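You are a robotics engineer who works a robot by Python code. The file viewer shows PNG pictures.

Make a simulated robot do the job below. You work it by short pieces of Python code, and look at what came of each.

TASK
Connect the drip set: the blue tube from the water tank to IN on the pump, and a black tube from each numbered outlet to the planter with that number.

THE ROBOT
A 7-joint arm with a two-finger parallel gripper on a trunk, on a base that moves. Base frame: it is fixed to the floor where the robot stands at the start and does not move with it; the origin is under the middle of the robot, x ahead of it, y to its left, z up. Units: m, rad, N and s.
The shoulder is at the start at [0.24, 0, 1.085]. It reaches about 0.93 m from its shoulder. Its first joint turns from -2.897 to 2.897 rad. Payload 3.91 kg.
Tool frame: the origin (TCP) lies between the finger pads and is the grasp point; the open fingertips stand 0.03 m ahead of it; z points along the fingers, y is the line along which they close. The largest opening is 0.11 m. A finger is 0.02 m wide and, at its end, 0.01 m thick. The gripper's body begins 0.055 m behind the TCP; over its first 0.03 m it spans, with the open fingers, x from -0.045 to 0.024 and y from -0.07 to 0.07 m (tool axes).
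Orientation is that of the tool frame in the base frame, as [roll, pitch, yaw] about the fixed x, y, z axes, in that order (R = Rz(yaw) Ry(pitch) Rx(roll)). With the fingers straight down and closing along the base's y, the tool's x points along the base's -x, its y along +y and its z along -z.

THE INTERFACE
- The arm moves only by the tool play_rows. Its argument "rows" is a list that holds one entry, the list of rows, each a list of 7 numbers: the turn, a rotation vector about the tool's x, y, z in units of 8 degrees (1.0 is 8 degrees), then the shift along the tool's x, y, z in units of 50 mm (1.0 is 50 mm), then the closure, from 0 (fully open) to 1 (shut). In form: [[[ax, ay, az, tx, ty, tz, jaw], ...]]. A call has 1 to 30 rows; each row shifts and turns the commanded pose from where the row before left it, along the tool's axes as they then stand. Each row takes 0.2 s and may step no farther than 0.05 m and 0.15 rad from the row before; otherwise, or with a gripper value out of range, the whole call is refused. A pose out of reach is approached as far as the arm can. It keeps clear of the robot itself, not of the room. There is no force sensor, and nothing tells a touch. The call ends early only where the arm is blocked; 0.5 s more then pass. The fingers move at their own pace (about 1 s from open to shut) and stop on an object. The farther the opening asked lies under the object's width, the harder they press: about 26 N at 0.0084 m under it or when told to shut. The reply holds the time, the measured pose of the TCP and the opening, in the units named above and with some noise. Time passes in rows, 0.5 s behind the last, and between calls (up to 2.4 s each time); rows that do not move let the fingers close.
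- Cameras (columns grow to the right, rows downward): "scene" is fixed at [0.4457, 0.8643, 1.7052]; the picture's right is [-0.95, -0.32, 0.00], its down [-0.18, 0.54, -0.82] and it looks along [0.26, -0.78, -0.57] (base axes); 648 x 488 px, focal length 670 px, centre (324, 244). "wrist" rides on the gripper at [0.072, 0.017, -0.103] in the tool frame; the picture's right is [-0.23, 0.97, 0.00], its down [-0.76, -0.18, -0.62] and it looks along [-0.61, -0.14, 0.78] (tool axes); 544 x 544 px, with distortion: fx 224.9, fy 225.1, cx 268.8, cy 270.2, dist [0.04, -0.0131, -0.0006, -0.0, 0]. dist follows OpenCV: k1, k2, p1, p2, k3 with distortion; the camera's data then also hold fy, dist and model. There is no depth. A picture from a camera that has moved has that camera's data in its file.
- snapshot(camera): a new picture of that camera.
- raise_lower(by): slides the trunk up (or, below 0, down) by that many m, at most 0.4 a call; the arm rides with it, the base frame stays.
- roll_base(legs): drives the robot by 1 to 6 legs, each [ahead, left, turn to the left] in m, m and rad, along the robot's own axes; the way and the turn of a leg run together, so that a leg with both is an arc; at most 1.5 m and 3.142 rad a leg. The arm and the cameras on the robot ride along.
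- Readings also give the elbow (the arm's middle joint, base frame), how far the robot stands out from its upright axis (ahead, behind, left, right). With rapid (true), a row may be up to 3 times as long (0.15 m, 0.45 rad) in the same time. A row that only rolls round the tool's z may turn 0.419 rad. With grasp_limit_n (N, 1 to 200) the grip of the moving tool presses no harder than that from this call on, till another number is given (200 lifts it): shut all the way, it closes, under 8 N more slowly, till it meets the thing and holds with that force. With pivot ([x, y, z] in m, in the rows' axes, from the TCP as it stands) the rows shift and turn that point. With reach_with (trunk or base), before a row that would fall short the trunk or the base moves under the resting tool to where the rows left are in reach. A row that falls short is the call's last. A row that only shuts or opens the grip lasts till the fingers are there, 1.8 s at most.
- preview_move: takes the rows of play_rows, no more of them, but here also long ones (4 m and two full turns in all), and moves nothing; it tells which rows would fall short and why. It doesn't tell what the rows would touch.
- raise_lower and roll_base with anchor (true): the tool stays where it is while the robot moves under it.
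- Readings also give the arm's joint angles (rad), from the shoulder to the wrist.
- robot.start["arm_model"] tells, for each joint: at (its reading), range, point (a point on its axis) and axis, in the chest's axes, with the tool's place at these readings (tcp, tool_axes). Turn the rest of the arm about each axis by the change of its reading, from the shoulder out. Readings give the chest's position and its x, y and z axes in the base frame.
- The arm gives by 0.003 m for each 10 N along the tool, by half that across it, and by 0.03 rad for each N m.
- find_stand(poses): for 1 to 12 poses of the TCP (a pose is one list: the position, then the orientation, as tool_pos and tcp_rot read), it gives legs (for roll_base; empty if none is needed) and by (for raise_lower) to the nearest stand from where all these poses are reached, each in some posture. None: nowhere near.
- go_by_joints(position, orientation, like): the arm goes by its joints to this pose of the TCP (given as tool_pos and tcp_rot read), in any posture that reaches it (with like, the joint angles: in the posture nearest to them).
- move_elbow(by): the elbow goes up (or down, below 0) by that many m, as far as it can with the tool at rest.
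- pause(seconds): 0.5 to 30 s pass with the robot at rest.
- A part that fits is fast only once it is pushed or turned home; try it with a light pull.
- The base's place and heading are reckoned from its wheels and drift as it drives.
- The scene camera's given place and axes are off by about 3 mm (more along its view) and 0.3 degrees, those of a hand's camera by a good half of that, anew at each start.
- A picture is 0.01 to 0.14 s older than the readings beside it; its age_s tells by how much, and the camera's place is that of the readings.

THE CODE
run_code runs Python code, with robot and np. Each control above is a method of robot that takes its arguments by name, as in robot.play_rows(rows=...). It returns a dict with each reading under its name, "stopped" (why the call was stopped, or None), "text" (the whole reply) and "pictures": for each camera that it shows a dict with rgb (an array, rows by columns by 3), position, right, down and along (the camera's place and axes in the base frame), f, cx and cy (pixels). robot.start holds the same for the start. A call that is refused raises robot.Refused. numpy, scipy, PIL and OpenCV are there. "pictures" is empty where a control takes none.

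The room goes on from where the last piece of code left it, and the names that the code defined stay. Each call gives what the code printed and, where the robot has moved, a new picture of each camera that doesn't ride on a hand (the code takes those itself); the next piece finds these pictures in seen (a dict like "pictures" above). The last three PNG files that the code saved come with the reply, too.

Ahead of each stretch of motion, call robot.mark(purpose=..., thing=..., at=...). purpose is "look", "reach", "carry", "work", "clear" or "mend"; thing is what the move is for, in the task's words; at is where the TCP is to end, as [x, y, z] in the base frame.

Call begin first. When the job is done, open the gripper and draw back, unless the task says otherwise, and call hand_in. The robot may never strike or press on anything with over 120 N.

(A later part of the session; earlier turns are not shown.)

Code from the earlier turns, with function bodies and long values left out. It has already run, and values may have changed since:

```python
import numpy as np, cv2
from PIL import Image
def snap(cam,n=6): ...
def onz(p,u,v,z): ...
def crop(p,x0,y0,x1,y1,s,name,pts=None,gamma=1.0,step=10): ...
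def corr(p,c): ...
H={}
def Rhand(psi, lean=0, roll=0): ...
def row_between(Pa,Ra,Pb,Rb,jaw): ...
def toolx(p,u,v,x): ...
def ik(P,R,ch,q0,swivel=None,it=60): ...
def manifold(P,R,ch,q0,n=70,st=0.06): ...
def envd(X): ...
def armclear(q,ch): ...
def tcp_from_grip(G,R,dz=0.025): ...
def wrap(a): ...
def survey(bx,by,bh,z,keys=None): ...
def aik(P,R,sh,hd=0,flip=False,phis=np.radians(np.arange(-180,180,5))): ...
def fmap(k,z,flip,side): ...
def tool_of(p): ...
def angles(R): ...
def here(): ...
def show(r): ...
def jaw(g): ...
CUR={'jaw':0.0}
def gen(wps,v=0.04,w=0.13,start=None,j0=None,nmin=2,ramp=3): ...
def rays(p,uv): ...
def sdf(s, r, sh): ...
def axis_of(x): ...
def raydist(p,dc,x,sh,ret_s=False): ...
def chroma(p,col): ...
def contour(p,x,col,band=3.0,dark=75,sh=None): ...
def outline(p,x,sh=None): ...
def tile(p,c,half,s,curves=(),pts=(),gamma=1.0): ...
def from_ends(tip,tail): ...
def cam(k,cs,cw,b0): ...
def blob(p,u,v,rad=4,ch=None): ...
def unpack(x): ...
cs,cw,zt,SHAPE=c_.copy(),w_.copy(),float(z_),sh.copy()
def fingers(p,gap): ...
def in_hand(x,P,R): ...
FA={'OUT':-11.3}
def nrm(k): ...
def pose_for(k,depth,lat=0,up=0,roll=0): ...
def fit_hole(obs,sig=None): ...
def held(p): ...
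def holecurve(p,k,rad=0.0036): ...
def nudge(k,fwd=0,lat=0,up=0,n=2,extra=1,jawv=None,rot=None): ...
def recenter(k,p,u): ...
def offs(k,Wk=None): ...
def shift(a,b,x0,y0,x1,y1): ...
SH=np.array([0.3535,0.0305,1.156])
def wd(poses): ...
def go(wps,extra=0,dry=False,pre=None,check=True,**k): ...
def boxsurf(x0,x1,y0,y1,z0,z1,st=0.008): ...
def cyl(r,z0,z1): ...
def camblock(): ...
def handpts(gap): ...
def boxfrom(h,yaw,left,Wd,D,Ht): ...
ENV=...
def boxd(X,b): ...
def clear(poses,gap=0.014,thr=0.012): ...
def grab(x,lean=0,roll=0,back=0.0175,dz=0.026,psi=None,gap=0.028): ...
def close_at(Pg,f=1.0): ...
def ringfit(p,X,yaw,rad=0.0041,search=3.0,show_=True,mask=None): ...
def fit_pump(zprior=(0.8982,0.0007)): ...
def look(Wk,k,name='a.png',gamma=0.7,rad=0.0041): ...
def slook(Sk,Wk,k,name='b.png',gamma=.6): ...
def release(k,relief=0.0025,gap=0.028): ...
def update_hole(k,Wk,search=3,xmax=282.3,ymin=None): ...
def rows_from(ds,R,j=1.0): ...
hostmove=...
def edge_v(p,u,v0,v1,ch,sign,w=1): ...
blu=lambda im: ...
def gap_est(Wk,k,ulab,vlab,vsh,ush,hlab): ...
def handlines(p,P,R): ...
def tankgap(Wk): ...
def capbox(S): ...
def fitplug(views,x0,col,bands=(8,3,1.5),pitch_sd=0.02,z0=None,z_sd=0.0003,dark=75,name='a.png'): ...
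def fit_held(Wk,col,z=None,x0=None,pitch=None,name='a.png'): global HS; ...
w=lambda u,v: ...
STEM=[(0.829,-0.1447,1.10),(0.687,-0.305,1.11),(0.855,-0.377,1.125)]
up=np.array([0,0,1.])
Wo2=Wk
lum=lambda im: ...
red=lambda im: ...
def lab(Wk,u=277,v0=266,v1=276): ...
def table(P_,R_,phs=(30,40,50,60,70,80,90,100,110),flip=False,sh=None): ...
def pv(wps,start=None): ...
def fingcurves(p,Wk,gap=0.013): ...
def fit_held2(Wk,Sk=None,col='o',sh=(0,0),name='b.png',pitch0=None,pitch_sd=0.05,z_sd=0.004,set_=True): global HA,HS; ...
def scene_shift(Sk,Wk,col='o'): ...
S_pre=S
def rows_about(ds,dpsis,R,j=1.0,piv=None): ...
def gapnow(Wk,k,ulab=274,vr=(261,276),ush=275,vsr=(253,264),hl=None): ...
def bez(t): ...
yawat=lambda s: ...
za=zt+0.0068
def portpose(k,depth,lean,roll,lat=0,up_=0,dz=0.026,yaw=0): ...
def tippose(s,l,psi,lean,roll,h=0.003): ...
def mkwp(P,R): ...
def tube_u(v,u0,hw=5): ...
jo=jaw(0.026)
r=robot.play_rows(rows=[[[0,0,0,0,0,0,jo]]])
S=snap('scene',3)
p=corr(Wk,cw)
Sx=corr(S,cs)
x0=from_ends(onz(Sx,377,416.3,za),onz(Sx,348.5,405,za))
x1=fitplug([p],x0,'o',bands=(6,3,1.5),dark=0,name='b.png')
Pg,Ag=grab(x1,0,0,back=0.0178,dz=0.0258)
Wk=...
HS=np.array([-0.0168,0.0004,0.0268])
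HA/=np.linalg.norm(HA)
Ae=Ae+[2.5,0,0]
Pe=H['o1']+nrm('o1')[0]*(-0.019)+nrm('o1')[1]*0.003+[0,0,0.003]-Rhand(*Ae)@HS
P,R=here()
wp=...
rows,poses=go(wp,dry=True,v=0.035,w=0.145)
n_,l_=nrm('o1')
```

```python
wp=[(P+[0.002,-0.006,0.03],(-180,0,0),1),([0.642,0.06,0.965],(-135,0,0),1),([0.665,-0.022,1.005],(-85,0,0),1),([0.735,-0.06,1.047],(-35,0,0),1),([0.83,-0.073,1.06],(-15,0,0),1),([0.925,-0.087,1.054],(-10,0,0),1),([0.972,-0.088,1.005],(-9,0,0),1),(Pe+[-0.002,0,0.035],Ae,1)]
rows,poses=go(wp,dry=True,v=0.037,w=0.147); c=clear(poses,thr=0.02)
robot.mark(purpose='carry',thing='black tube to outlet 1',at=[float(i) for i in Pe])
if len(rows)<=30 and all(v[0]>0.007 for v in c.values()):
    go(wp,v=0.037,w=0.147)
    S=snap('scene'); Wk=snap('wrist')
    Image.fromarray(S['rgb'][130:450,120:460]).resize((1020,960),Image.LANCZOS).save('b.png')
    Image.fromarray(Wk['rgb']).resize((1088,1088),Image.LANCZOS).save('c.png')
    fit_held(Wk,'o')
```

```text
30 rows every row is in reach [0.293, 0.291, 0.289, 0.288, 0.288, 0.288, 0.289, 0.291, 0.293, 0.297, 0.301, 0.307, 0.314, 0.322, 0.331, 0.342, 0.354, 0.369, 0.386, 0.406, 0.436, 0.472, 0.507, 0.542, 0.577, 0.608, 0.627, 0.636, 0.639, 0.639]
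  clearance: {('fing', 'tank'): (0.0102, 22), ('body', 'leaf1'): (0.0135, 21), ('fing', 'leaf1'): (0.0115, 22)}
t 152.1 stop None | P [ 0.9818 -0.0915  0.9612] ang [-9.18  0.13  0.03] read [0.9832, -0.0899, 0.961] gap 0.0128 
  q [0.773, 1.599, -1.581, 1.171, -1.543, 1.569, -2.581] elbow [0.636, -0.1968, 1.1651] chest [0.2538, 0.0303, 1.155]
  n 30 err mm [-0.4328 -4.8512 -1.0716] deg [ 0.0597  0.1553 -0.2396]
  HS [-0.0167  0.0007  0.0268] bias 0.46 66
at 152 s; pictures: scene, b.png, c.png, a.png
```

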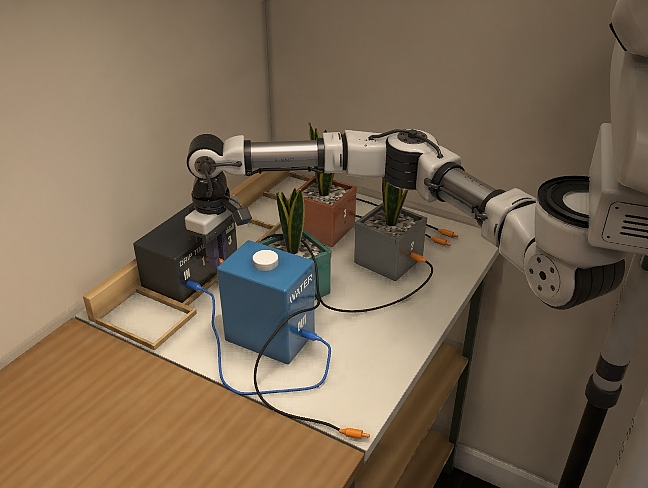

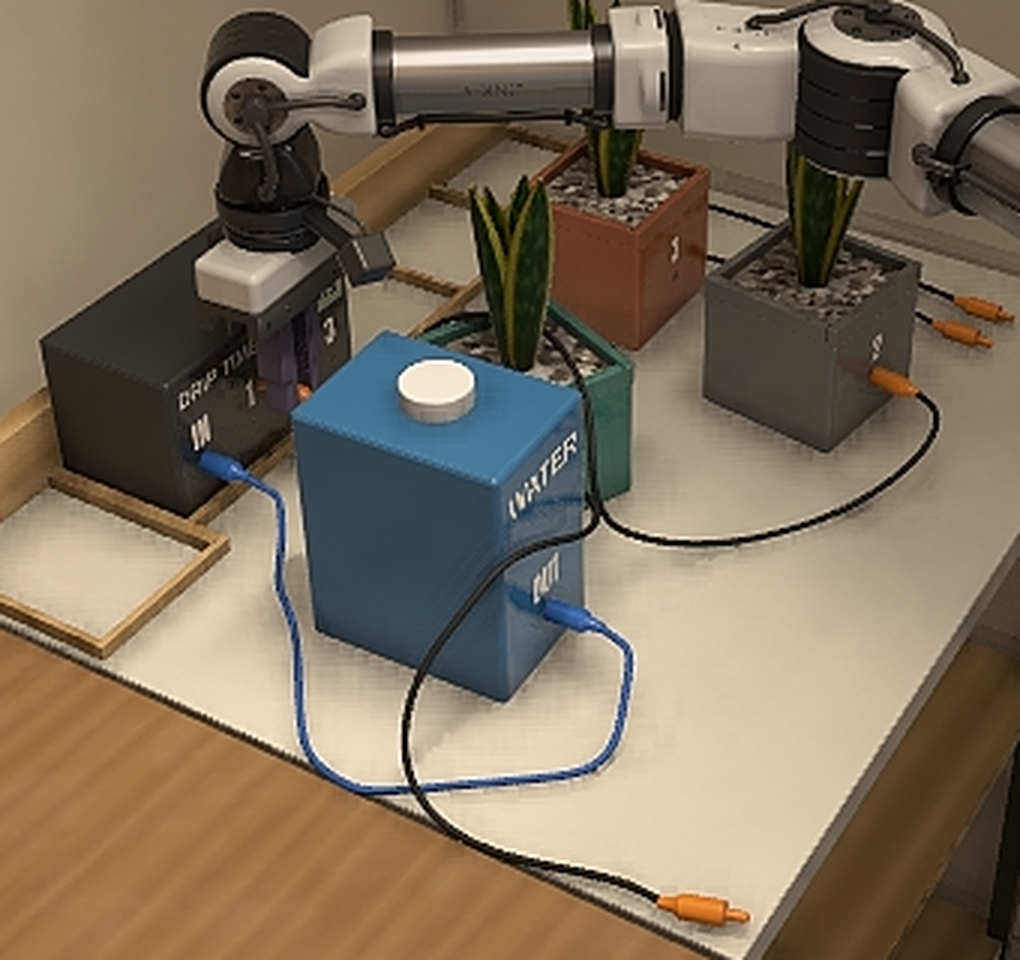

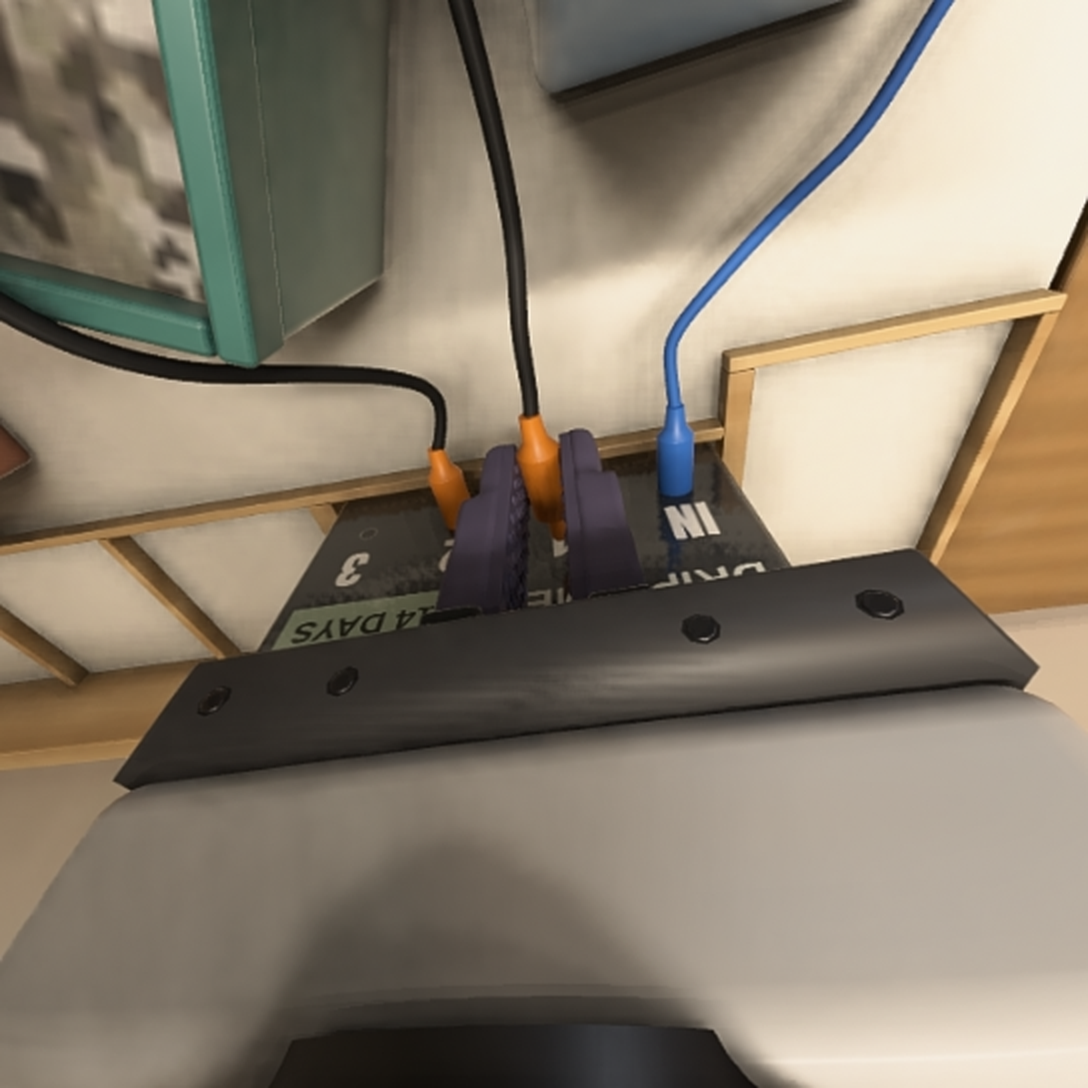

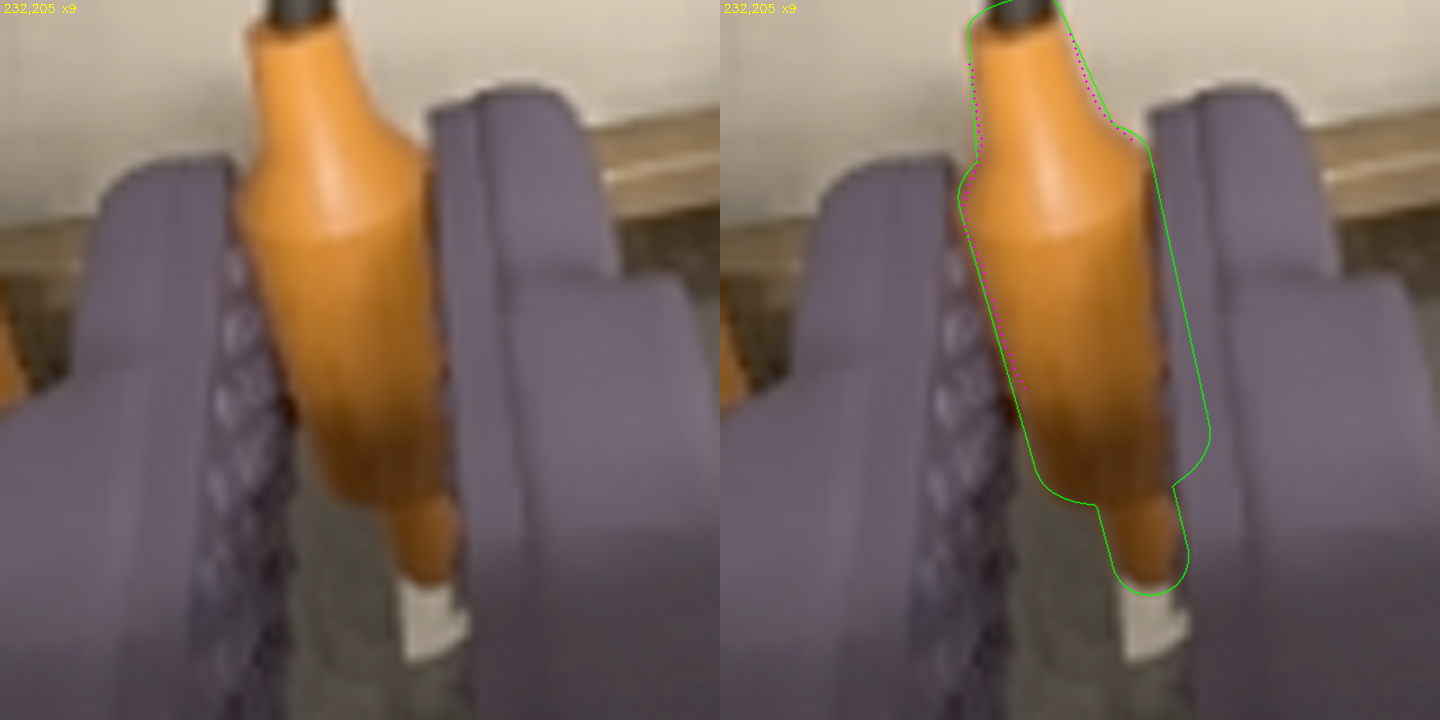

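```python
Sx=corr(S,cs); Sp=corr(S_pre,cs)
a1=crop(Sp,240,140,360,320,5,None,gamma=.75); a2=crop(Sx,240,140,360,320,5,None,gamma=.75)
Image.fromarray(np.hstack([a1,a2])).save('a.png')
hostmove(S_pre,S,(225,240,290,330),0.98); hostmove(S_pre,S,(286,195,312,240),1.03); hostmove(S_pre,S,(378,195,412,260),0.95)
print(np.degrees(aik(*here(),SH,0,False,np.radians([90.]))[0]))
```

```text
host moved mm [-0.   0.1  0. ] match 0.96
  host moved mm [17.4  0.5  0. ] match 0.49
  host moved mm [-0.6  0.   0. ] match 0.78
[[  44.4076   90.737   -89.5138   66.8235  -89.5316   90.636  -148.4   ]]
at 152 s; pictures: a.png
```

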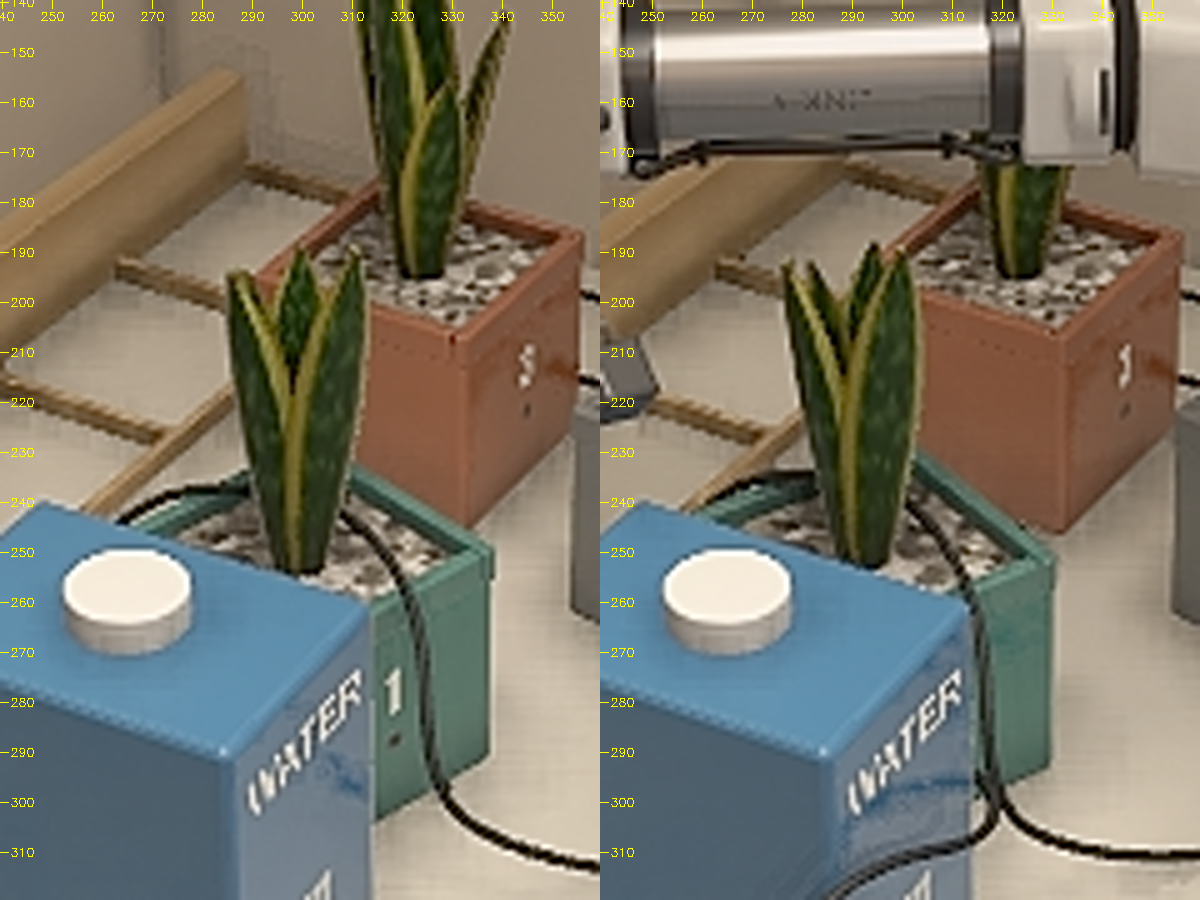

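```python
for nm,uv0,uv1 in [('left',(285.5,194),(276.5,191.5)),('back',(299.5,189),(294.5,188)),('front',(310.5,188.5),(300,189.5))]:
    for z in (1.08,1.10,1.12,1.14):
        print(nm,z,np.round(onz(Sp,*uv0,z)[:2]-[0.829,-0.1447],3),np.round((onz(Sx,*uv1,z)-onz(Sp,*uv0,z))[:2],3))
print('corner before',onz(Sp,337.3,290,zt),'after',onz(Sx,329.7,293,zt))
print('rim corner before',onz(Sp,338.5,250,0.964),'after',onz(Sx,331,251.5,0.964))
p=corr(Wk,cw)
print('back-left rim',onz(p,126,182,0.964),'left rim',onz(p,95,0,0.964),'back rim',onz(p,0,144,0.964),'bottom',onz(p,191,138,zt),onz(p,195,10,zt))
print('rail',onz(p,0,270,zt+0.008),onz(p,200,237,zt+0.008),onz(p,330,214,zt+0.008),'tank corner',onz(p,277,49,zt),onz(p,420,3,zt))
```

```text
left 1.08 [0.027 0.   ] [ 0.019 -0.003]
left 1.1 [0.014 0.032] [ 0.019 -0.003]
left 1.12 [0.001 0.064] [ 0.018 -0.003]
left 1.14 [-0.012  0.096] [ 0.017 -0.003]
back 1.08 [ 0.009 -0.026] [ 0.01 -0.  ]
back 1.1 [-0.003  0.007] [ 0.01 -0.  ]
back 1.12 [-0.016  0.04 ] [ 0.01 -0.  ]
back 1.14 [-0.028  0.072] [ 0.009 -0.   ]
front 1.08 [-0.01  -0.035] [0.017 0.01 ]
front 1.1 [-0.022 -0.002] [0.017 0.01 ]
front 1.12 [-0.034  0.032] [0.016 0.009]
front 1.14 [-0.045  0.065] [0.016 0.009]
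corner before [ 0.7585 -0.1692  0.8591] after [ 0.7701 -0.1548  0.8591]
rim corner before [ 0.7558 -0.1621  0.964 ] after [ 0.768  -0.1524  0.964 ]
back-left rim [ 0.9201 -0.1324  0.964 ] left rim [ 0.8779 -0.1031  0.964 ] back rim [ 0.8915 -0.1663  0.964 ] bottom [ 0.9193 -0.1327  0.8591] [ 0.865  -0.0923  0.8591]
rail [ 0.9489 -0.3945  0.8671] [ 0.9938 -0.1712  0.8671] [ 1.0183 -0.0463  0.8671] tank corner [ 0.8987 -0.053   0.8591] [0.9126 0.0314 0.8591]
at 152 s; pictures: none, as the robot has not moved
```

```python
def setplanter(k,c,yaw,top):
    a=np.radians(yaw); n=np.array([np.cos(a),np.sin(a)]); l=np.array([-n[1],n[0]]); f=np.array(c)-n*0.0555+l*0.0555
    ENV['p%d'%k]=np.array([f[0],f[1],a,0.111,0.111,0.105]); STEM[k-1]=(c[0],c[1],top)
    H['h%d'%k]=np.r_[np.array(c)-n*0.0545,0.8973]; FA['h%d'%k]=yaw
H1_orig=H['h1'].copy(); ENV0={k:v.copy() for k,v in ENV.items()}
setplanter(1,(0.845,-0.1437),-36.5,1.116)
STEM[1]=(0.687,-0.305,1.125); STEM[2]=(0.855,-0.377,1.14)
r=robot.move_elbow(by=0.085); show(r)
Pe=H['o1']+nrm('o1')[0]*(-0.019)+nrm('o1')[1]*0.0025+[0,0,0.0025]-Rhand(*Ae)@HS
rows,poses=go([(Pe,Ae,1)],dry=True,v=0.016); c=clear(poses,thr=0.02)
if all(v[0]>0.003 for v in c.values()):
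    go([(Pe,Ae,1)],v=0.016)
    S=snap('scene'); Wk=snap('wrist'); fit_held(Wk,'o',name=None); look(Wk,'o1'); crop(corr(S,cs),170,140,340,300,6,'b.png',gamma=.7)
```

```text
t 153.5 stop None | P [ 0.9819 -0.0913  0.9613] ang [-9.18  0.21  0.03] read [0.9833, -0.0896, 0.9611] gap 0.0128 
  q [0.716, 1.854, -1.99, 1.173, -1.138, 1.312, -2.641] elbow [0.6372, -0.1751, 1.2413] chest [0.2536, 0.0306, 1.1557]
5 rows every row is in reach [0.64, 0.64, 0.64, 0.641, 0.641]
  clearance: {('cam', 'tank'): (0.0047, 4), ('body', 'pump'): (0.0125, 4), ('box', 'pump'): (0.0128, 4)}
t 154.8 stop None | P [ 0.9857 -0.0867  0.9268] ang [-8.77  0.3   0.3 ] read [0.9838, -0.0859, 0.926] gap 0.0128 
  q [0.702, 1.798, -2.007, 1.161, -1.173, 1.271, -2.641] elbow [0.6438, -0.1728, 1.2199] chest [0.2539, 0.0304, 1.1557]
  n 5 err mm [1.4374 0.7828 0.1641] deg [ 0.2949 -0.054   0.1787]
  HS [-0.0168  0.0007  0.0268] bias 0.50 61
tip depth,lat,up mm [-4.67  4.32  2.68] yaw,pitch [2.67 0.01]
at 155 s; pictures: scene, a.png, b.png
```

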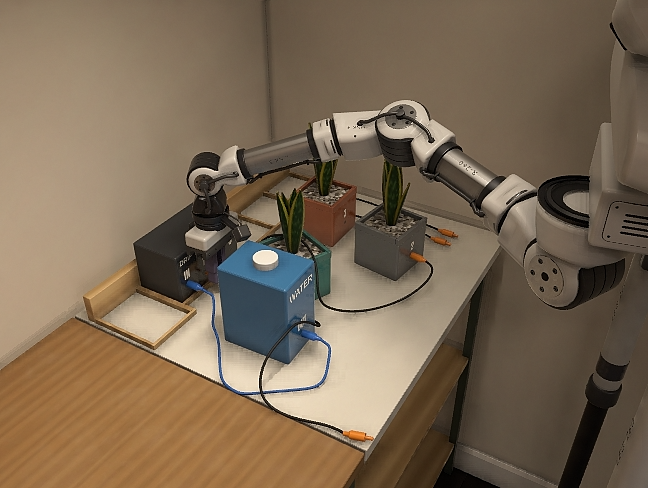

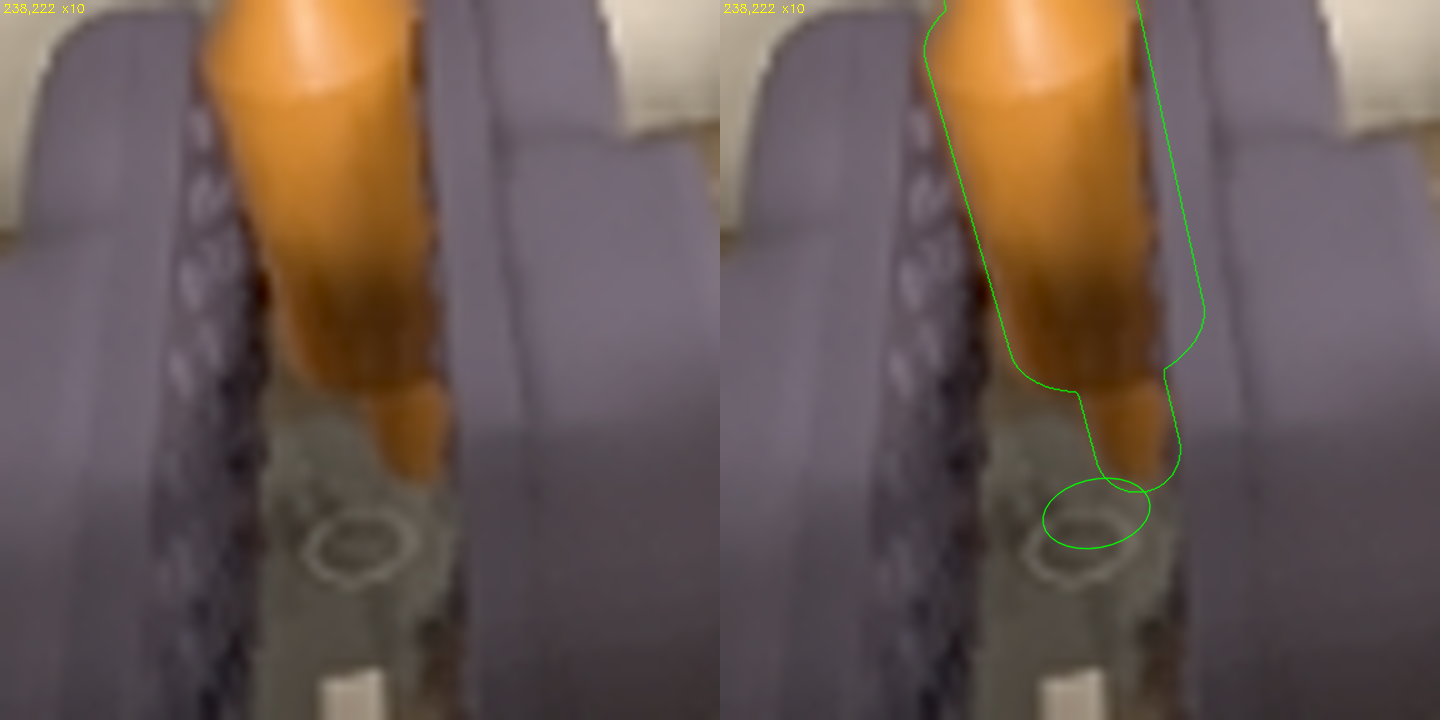

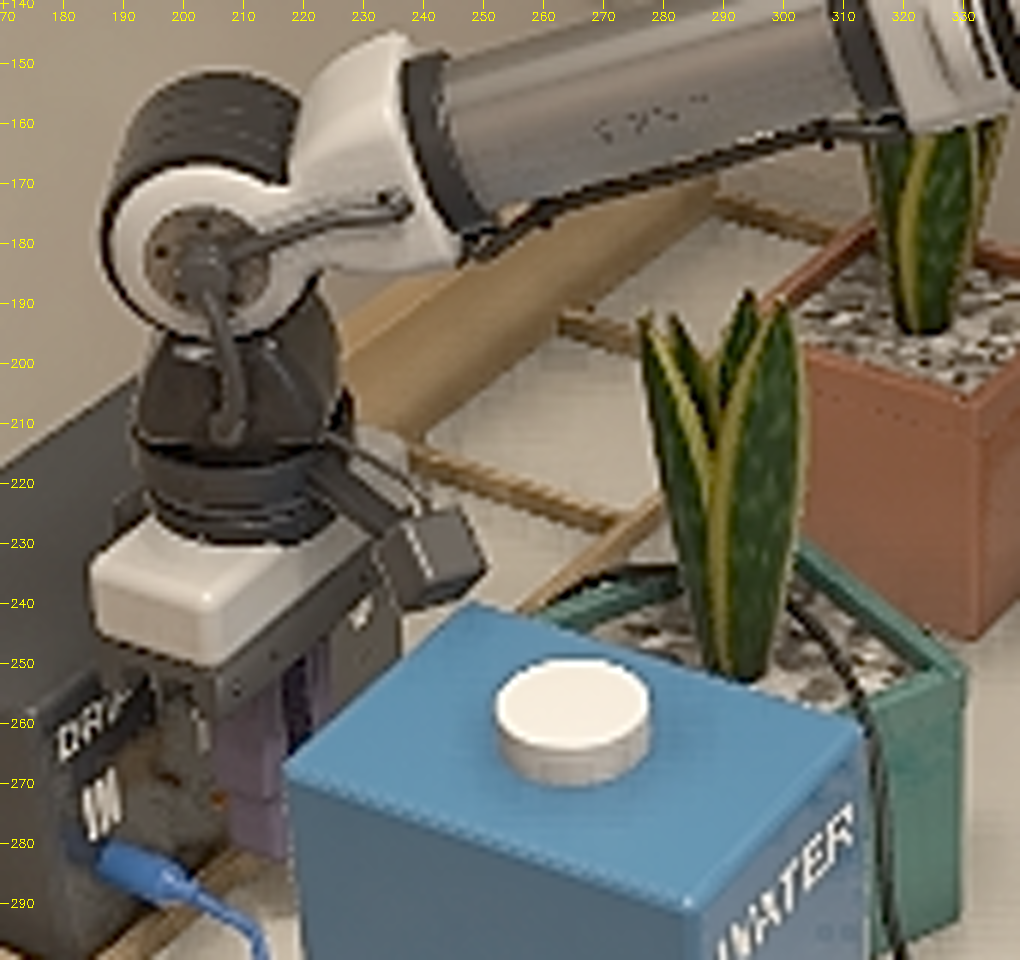

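```python
HS[0]=-0.0162; HS[1]=0.0005
Wk=snap('wrist'); p=corr(Wk,cw)
X=onz(p,273.6,276.2,0.8975); u=ringfit(p,X,FA['o1'],search=1.5); H['o1']=onz(p,*u,0.8975); print(H['o1'])
o=offs('o1',Wk); print(o*1000); look(Wk,'o1',name='b.png')
nn,l=nrm('o1'); P,R=here(); d_=nn*(-o[0]-0.002)-l*o[1]-up*o[2]
robot.mark(purpose='work',thing='black tube plug into outlet 1',at=[float(i) for i in pose_for('o1',0.0133)[0]])
r=robot.play_rows(rows=[rows_about([d_*0.5,d_*0.5,d_*0],[-1.2,-1.3,0],R,piv=HS+HA*0.013)]); show(r)
Wk=snap('wrist'); look(Wk,'o1')
```

```text
ring [273.6 276. ] shift [-0.  -0.2] score 16.7
[ 1.0216 -0.0978  0.8975]
[-8.1782  5.7829  2.6332]
tip depth,lat,up mm [-8.18  5.78  2.63] yaw,pitch [2.67 0.01]
t 156.2 stop None | P [ 0.9894 -0.0924  0.9236] ang [-11.4    0.4    0.07] read [0.9895, -0.092, 0.9232] gap 0.0128 
  q [0.689, 1.787, -2.016, 1.126, -1.173, 1.274, -2.615] elbow [0.6456, -0.1715, 1.2148] chest [0.2539, 0.0304, 1.1556]
tip depth,lat,up mm [-3.41 -0.5  -0.45] yaw,pitch [0.05 0.13]
at 156 s; pictures: scene, b.png, a.png
```

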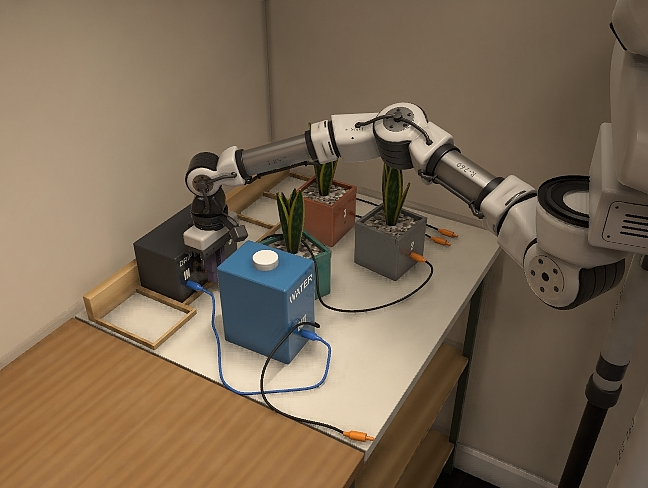

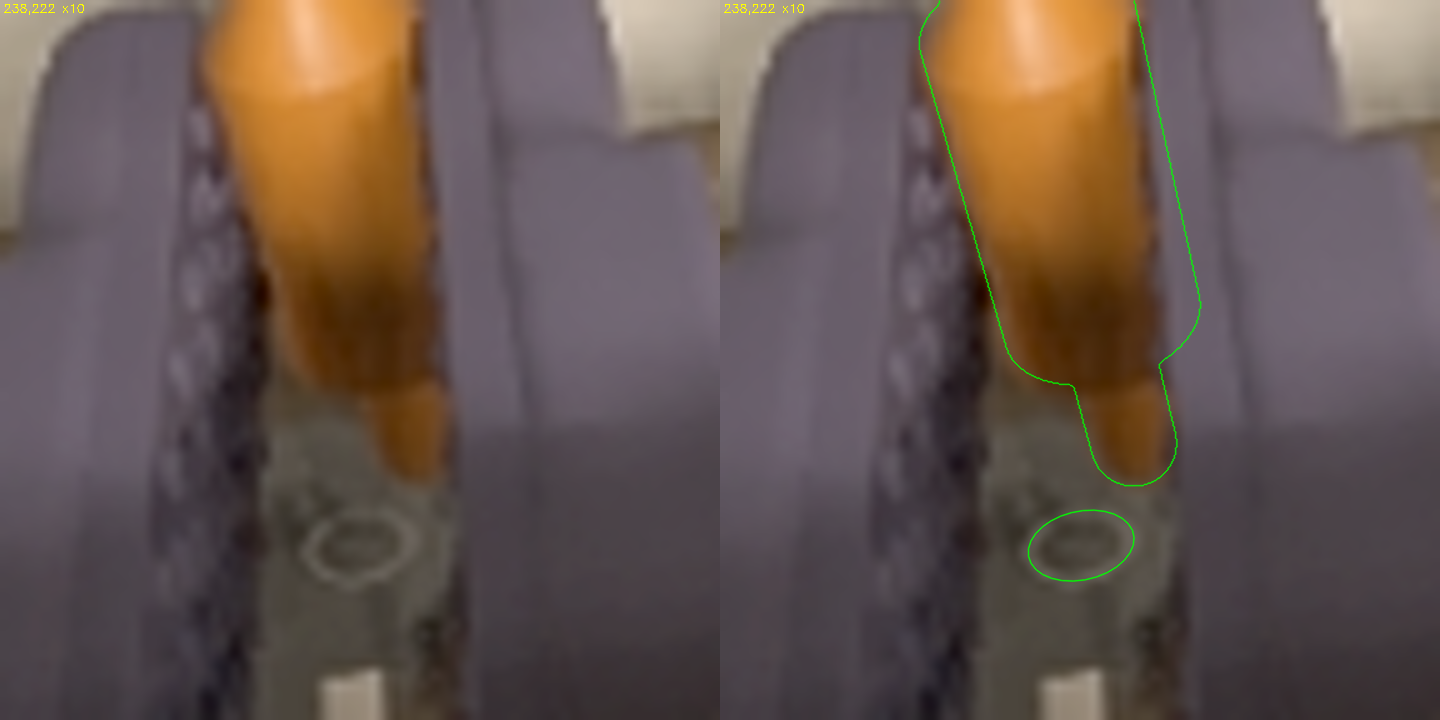

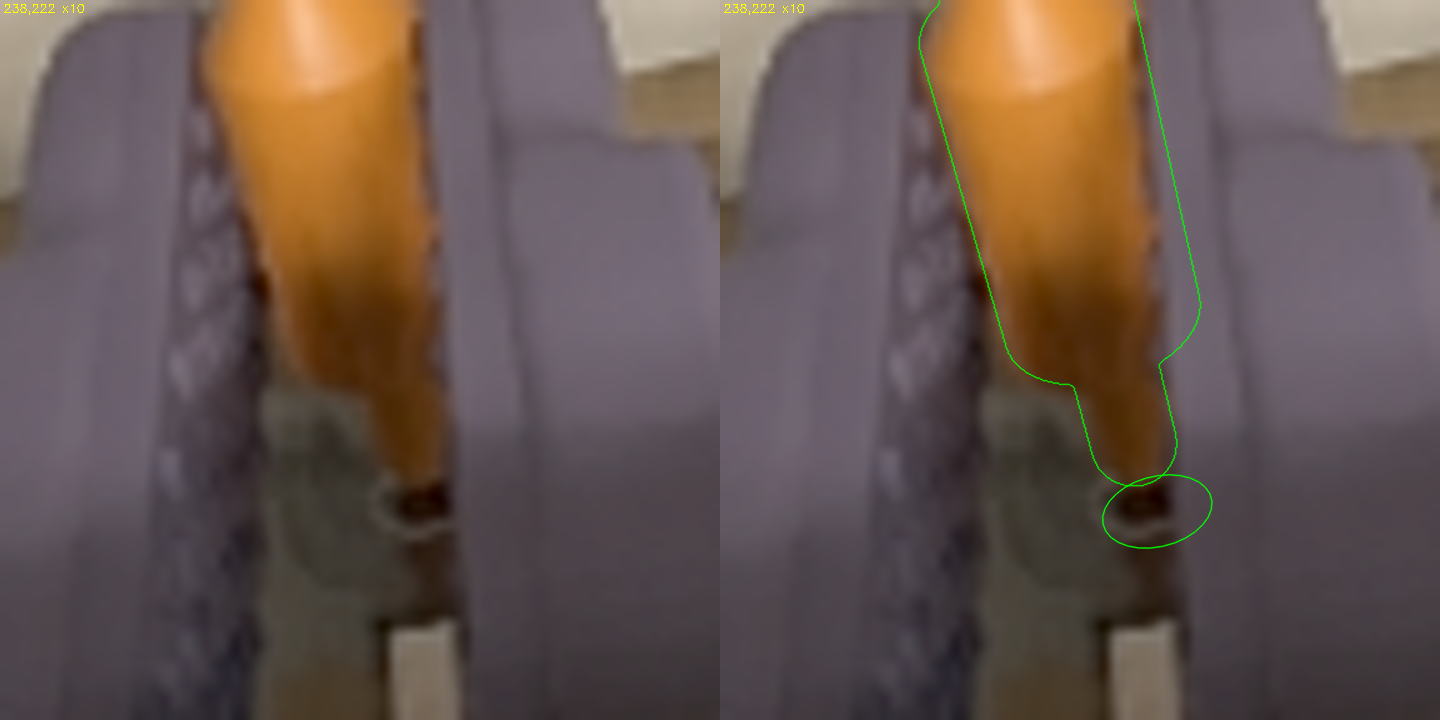

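```python
P,R=here()
r=robot.play_rows(rows=[rows_from([nn*0.001+up*0.0006,nn*0.002,nn*0.002,nn*0.002],R)]); show(r)
Wk=snap('wrist'); look(Wk,'o1')
```

```text
t 157.5 stop None | P [ 0.9947 -0.0939  0.9255] ang [-11.32   0.33  -0.15] read [0.9952, -0.0926, 0.9253] gap 0.0128 
  q [0.672, 1.778, -2.014, 1.086, -1.171, 1.288, -2.632] elbow [0.6525, -0.1664, 1.216] chest [0.2533, 0.0305, 1.1558]
tip depth,lat,up mm [ 2.35 -0.96  1.31] yaw,pitch [0.11 0.04]
at 158 s; pictures: scene, a.png
```

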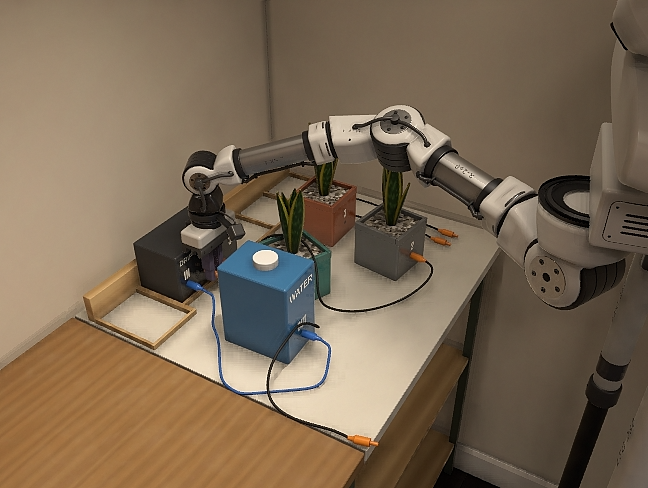

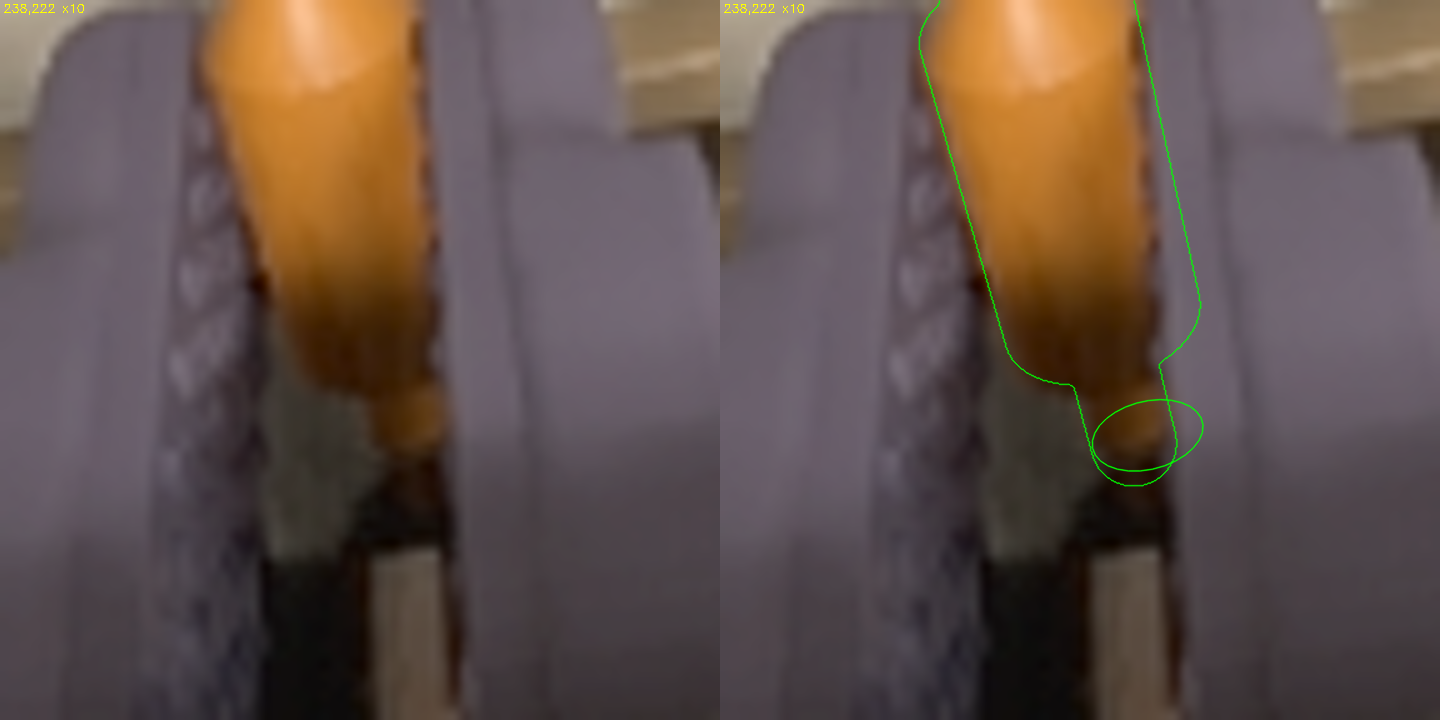

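```python
HLAB=0.0137
nudge('o1',0.0127,0,-0.0003,n=5,extra=1)
Wk=snap('wrist',3); look(Wk,'o1',name='b.png'); g=gapnow(Wk,'o1',ulab=277,vr=(263,274),ush=274,vsr=(256,264))
if g<1.0:
    nudge('o1',-0.006,0,0,n=2,extra=1)
    Wk=snap('wrist',3); look(Wk,'o1'); g=gapnow(Wk,'o1',ulab=277,vr=(263,274),ush=274,vsr=(256,264))
S=snap('scene',3); Sx=corr(S,cs); crop(Sx,240,290,420,470,5,'c.png',gamma=.8)
```

```text
t 159.7 stop None | P [ 1.0042 -0.0948  0.9257] ang [-11.44  -0.27  -0.18] read [1.0043, -0.0929, 0.9253] gap 0.0128 
  q [0.637, 1.758, -2.014, 1.005, -1.164, 1.318, -2.669] elbow [0.6577, -0.1566, 1.2099] chest [0.2526, 0.0322, 1.1553]
  asked [12.7  0.  -0.3] moved [8.85 0.96 0.16] rot [ 0.11  0.66 -0.09]
tip depth,lat,up mm [11.4  -0.1   1.16] yaw,pitch [ 0.01 -0.56]
  label 266.50 shoulder 256.60 gap 3.46 mm
at 160 s; pictures: scene, b.png, c.png
```

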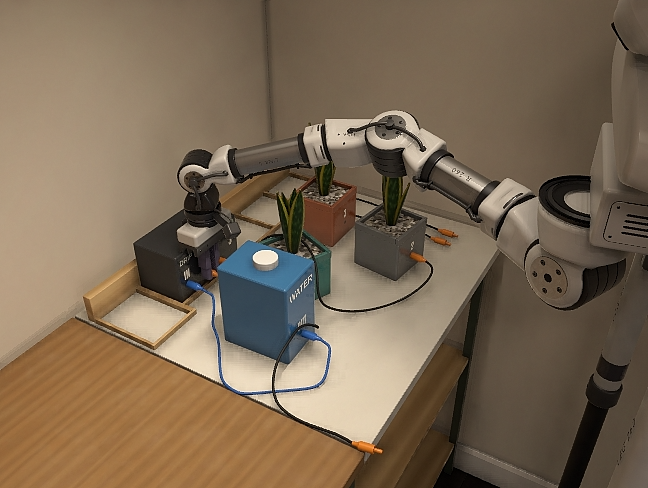

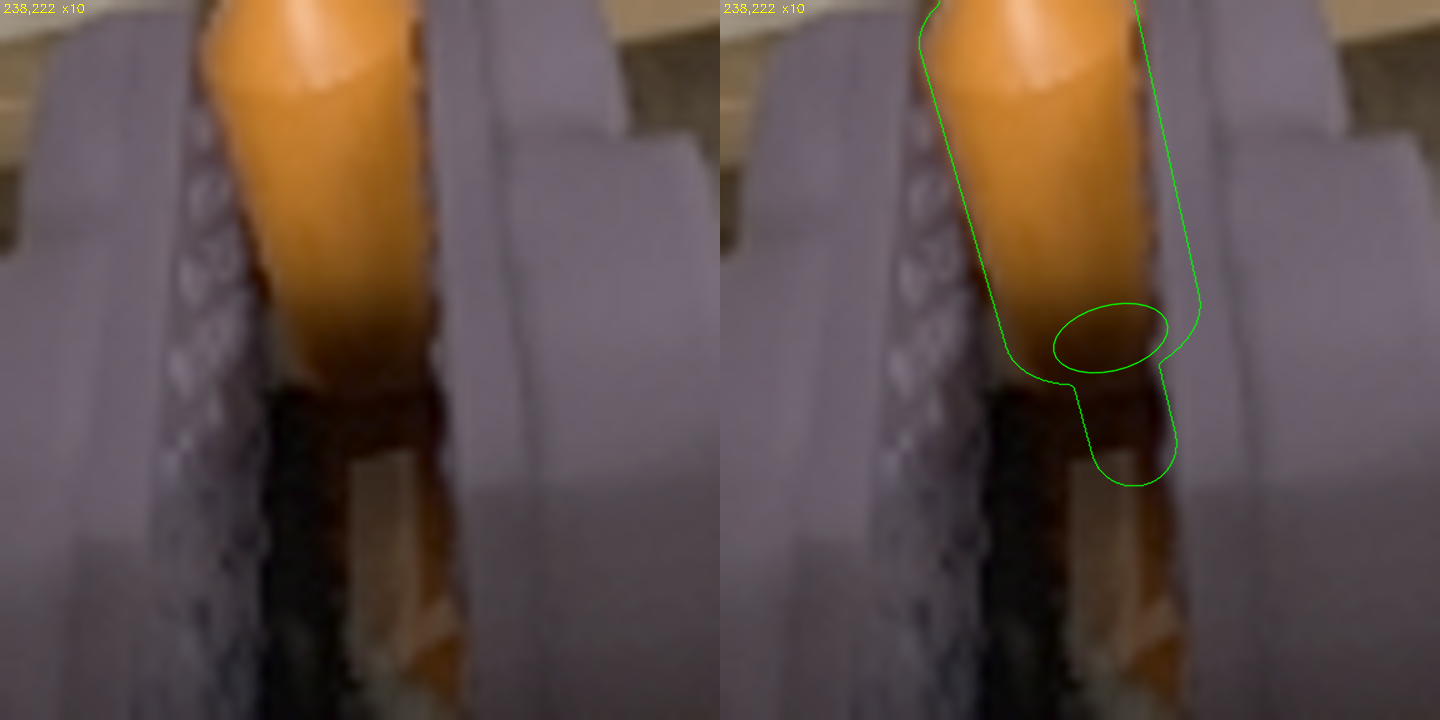

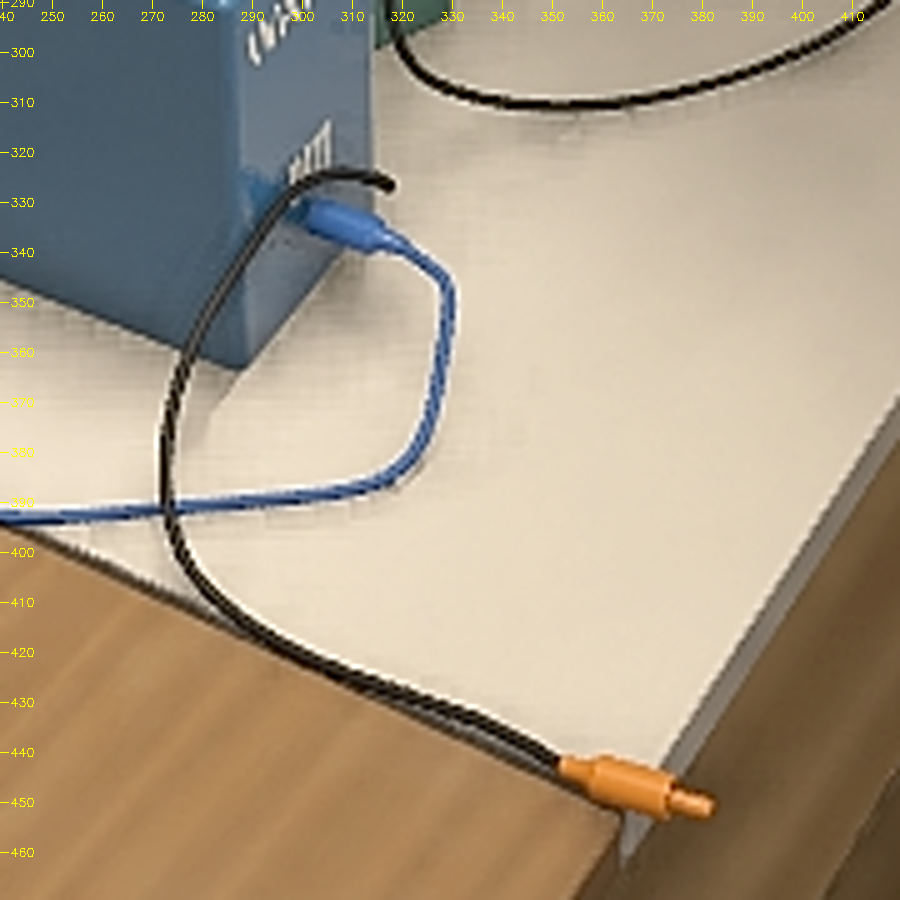

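```python
v1=edge_v(corr(Wk,cw),276,263,274,lambda im: im[...,2],1)
nudge('o1',-0.0065,0,0,n=2,extra=0)
Wk=snap('wrist',3); look(Wk,'o1'); v2=edge_v(corr(Wk,cw),276,263,274,lambda im: im[...,2],1); print('label',v1,v2)
jo=jaw(0.028); P,R=here()
def mkwp(P): return [(P+[0,0,0.035],(-11.4,0,0),jo),([0.985,-0.075,1.04],(-20,0,0),jo),([0.93,-0.01,1.10],(-55,0,0),jo),([0.80,0.075,1.10],(-115,3,0),jo),([0.70,0.14,1.03],(-165,8,0),jo),([0.655,0.17,0.96],(-184,10,0),jo)]
rows,poses=go(mkwp(P),dry=True,v=0.046,w=0.147); c=clear(poses,gap=0.028,thr=0.02)
if abs(v2-v1)<0.6 and all(v[0]>0.012 or v[1]<3 for v in c.values()):
    robot.mark(purpose='clear',thing='black tube plug in outlet 1',at=[float(i) for i in P+[0,0,0.035]])
    release('o1')
    robot.mark(purpose='reach',thing='free plug of the black tube for planter 1',at=[0.61,0.18,0.89])
    go(mkwp(here()[0]),v=0.046,w=0.147)
    S=snap('scene',3); Wk=snap('wrist',3); Sx=corr(S,cs); crop(Sx,240,308,420,488,5,'b.png',gamma=.8)
    Image.fromarray(Wk['rgb']).resize((1088,1088),Image.LANCZOS).save('c.png')
```

```text
t 160.4 stop None | P [ 1.0032 -0.0959  0.9248] ang [-11.41   0.52  -0.11] read [1.004, -0.0929, 0.9249] gap 0.0128 
  q [0.651, 1.766, -2.012, 1.037, -1.171, 1.299, -2.655] elbow [0.6576, -0.1607, 1.211] chest [0.2536, 0.0297, 1.1559]
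  asked [-6.5  0.   0. ] moved [-0.73 -1.3  -0.92] rot [-0.09 -0.79  0.02]
tip depth,lat,up mm [11.04 -1.35  0.65] yaw,pitch [0.03 0.24]
label 266.70000000000084 267.450000000001
25 rows every row is in reach [0.661, 0.662, 0.658, 0.647, 0.635, 0.624, 0.613, 0.6, 0.584, 0.566, 0.548, 0.53, 0.513, 0.497, 0.483, 0.47, 0.457, 0.444, 0.431, 0.418, 0.404, 0.389, 0.375, 0.367, 0.364]
  clearance: {('body', 'pump'): (0.0159, 0), ('box', 'pump'): (0.02, 0), ('fing', 'pump'): (0.0021, 0)}
at 160 s; pictures: scene, a.png
```

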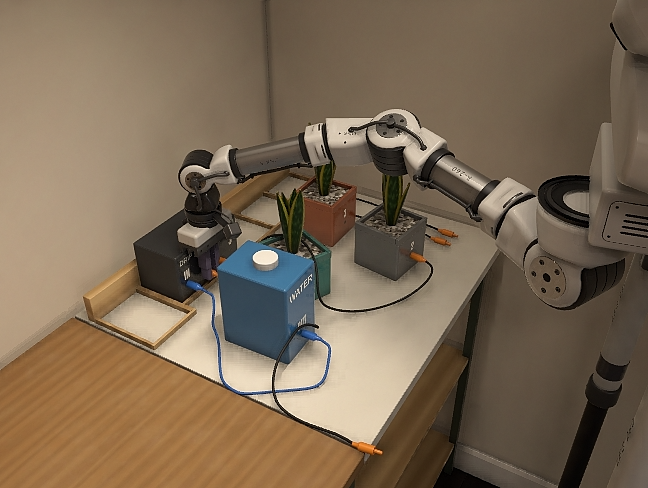

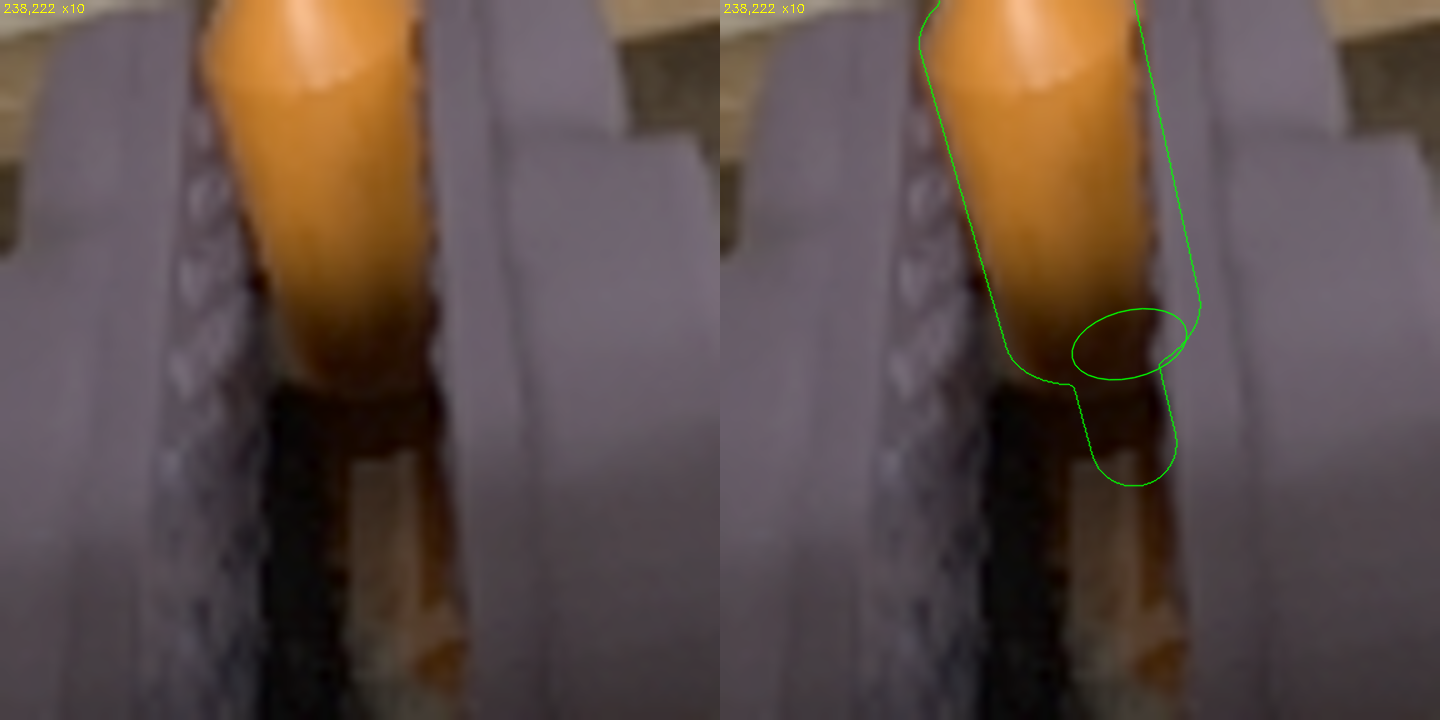

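```python
Wk=snap('wrist'); p=corr(Wk,cw); print('label (lum)',edge_v(p,276,263,274,lum,1), 'o2 was',edge_v(corr(Wo2,cw),277,263,274,lum,1)-262.3,'from its shoulder; now',edge_v(p,276,263,274,lum,1)-260.7)
S=snap('scene'); Sx=corr(S,cs)
xa2=fitplug([Sx],from_ends(onz(Sx,382.5,451.5,za),onz(Sx,351.5,443,za)),'o',bands=(2.5,1.2),dark=0,name='a.png')
for lean,roll in [(12,10),(15,15),(15,20),(18,15),(18,20),(18,25)]:
    ps=[portpose('h1',d_,lean,roll,dz=0.027) for d_ in (-0.02,-0.01,0.0133)]; print('h1',lean,roll,wd(ps),end=''); clear(ps,thr=0.02)
for lean in (12,15,18):
    CURpsi=CUR['psi']; CUR['psi']=-190; Pg,Ag=grab(xa2,lean,0,back=0.0178,dz=0.0268); CUR['psi']=CURpsi; print(Pg,Ag,wd([(Pg,Rhand(*Ag))]))
```

```text
label (lum) 267.450000000001 o2 was 6.1000000000012164 from its shoulder; now 6.750000000001023
  plug [0.5827 0.1984 0.8659] [177.  -0.] bias 0.40 cost 1.8 [84]
h1 12 10 [0.365, 0.374, 0.396]  clearance: {('body', 'tank'): (-0.0003, 0), ('body', 'p1'): (0.0146, 2), ('box', 'p1'): (0.02, 2), ('fing', 'p1'): (0.0064, 2)}
h1 15 15 [0.349, 0.358, 0.381]  clearance: {('body', 'tank'): (0.0059, 1), ('body', 'p1'): (0.0164, 2), ('box', 'p1'): (0.0187, 2), ('fing', 'p1'): (0.0064, 2)}
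h1 15 20 [0.345, 0.355, 0.377]  clearance: {('body', 'tank'): (0.0135, 1), ('body', 'p1'): (0.0154, 2), ('box', 'p1'): (0.0149, 2), ('fing', 'p1'): (0.0064, 2)}
h1 18 15 [0.338, 0.348, 0.37]  clearance: {('body', 'tank'): (0.0063, 1), ('fing', 'p1'): (0.0064, 2)}
h1 18 20 [0.334, 0.344, 0.367]  clearance: {('body', 'tank'): (0.0133, 1), ('body', 'p1'): (0.0197, 2), ('box', 'p1'): (0.0169, 2), ('fing', 'p1'): (0.0064, 2)}
h1 18 25 [0.332, 0.342, 0.364]  clearance: {('body', 'p1'): (0.0194, 2), ('box', 'p1'): (0.0128, 2), ('fing', 'p1'): (0.0064, 2)}
[0.606  0.1971 0.8921] (np.float64(-182.9905052661644), 12, 0) [0.344]
[0.6074 0.1971 0.8918] (np.float64(-182.9905052661644), 15, 0) [0.354]
[0.6087 0.197  0.8914] (np.float64(-182.9905052661644), 18, 0) [0.365]
at 160 s; pictures: a.png
```

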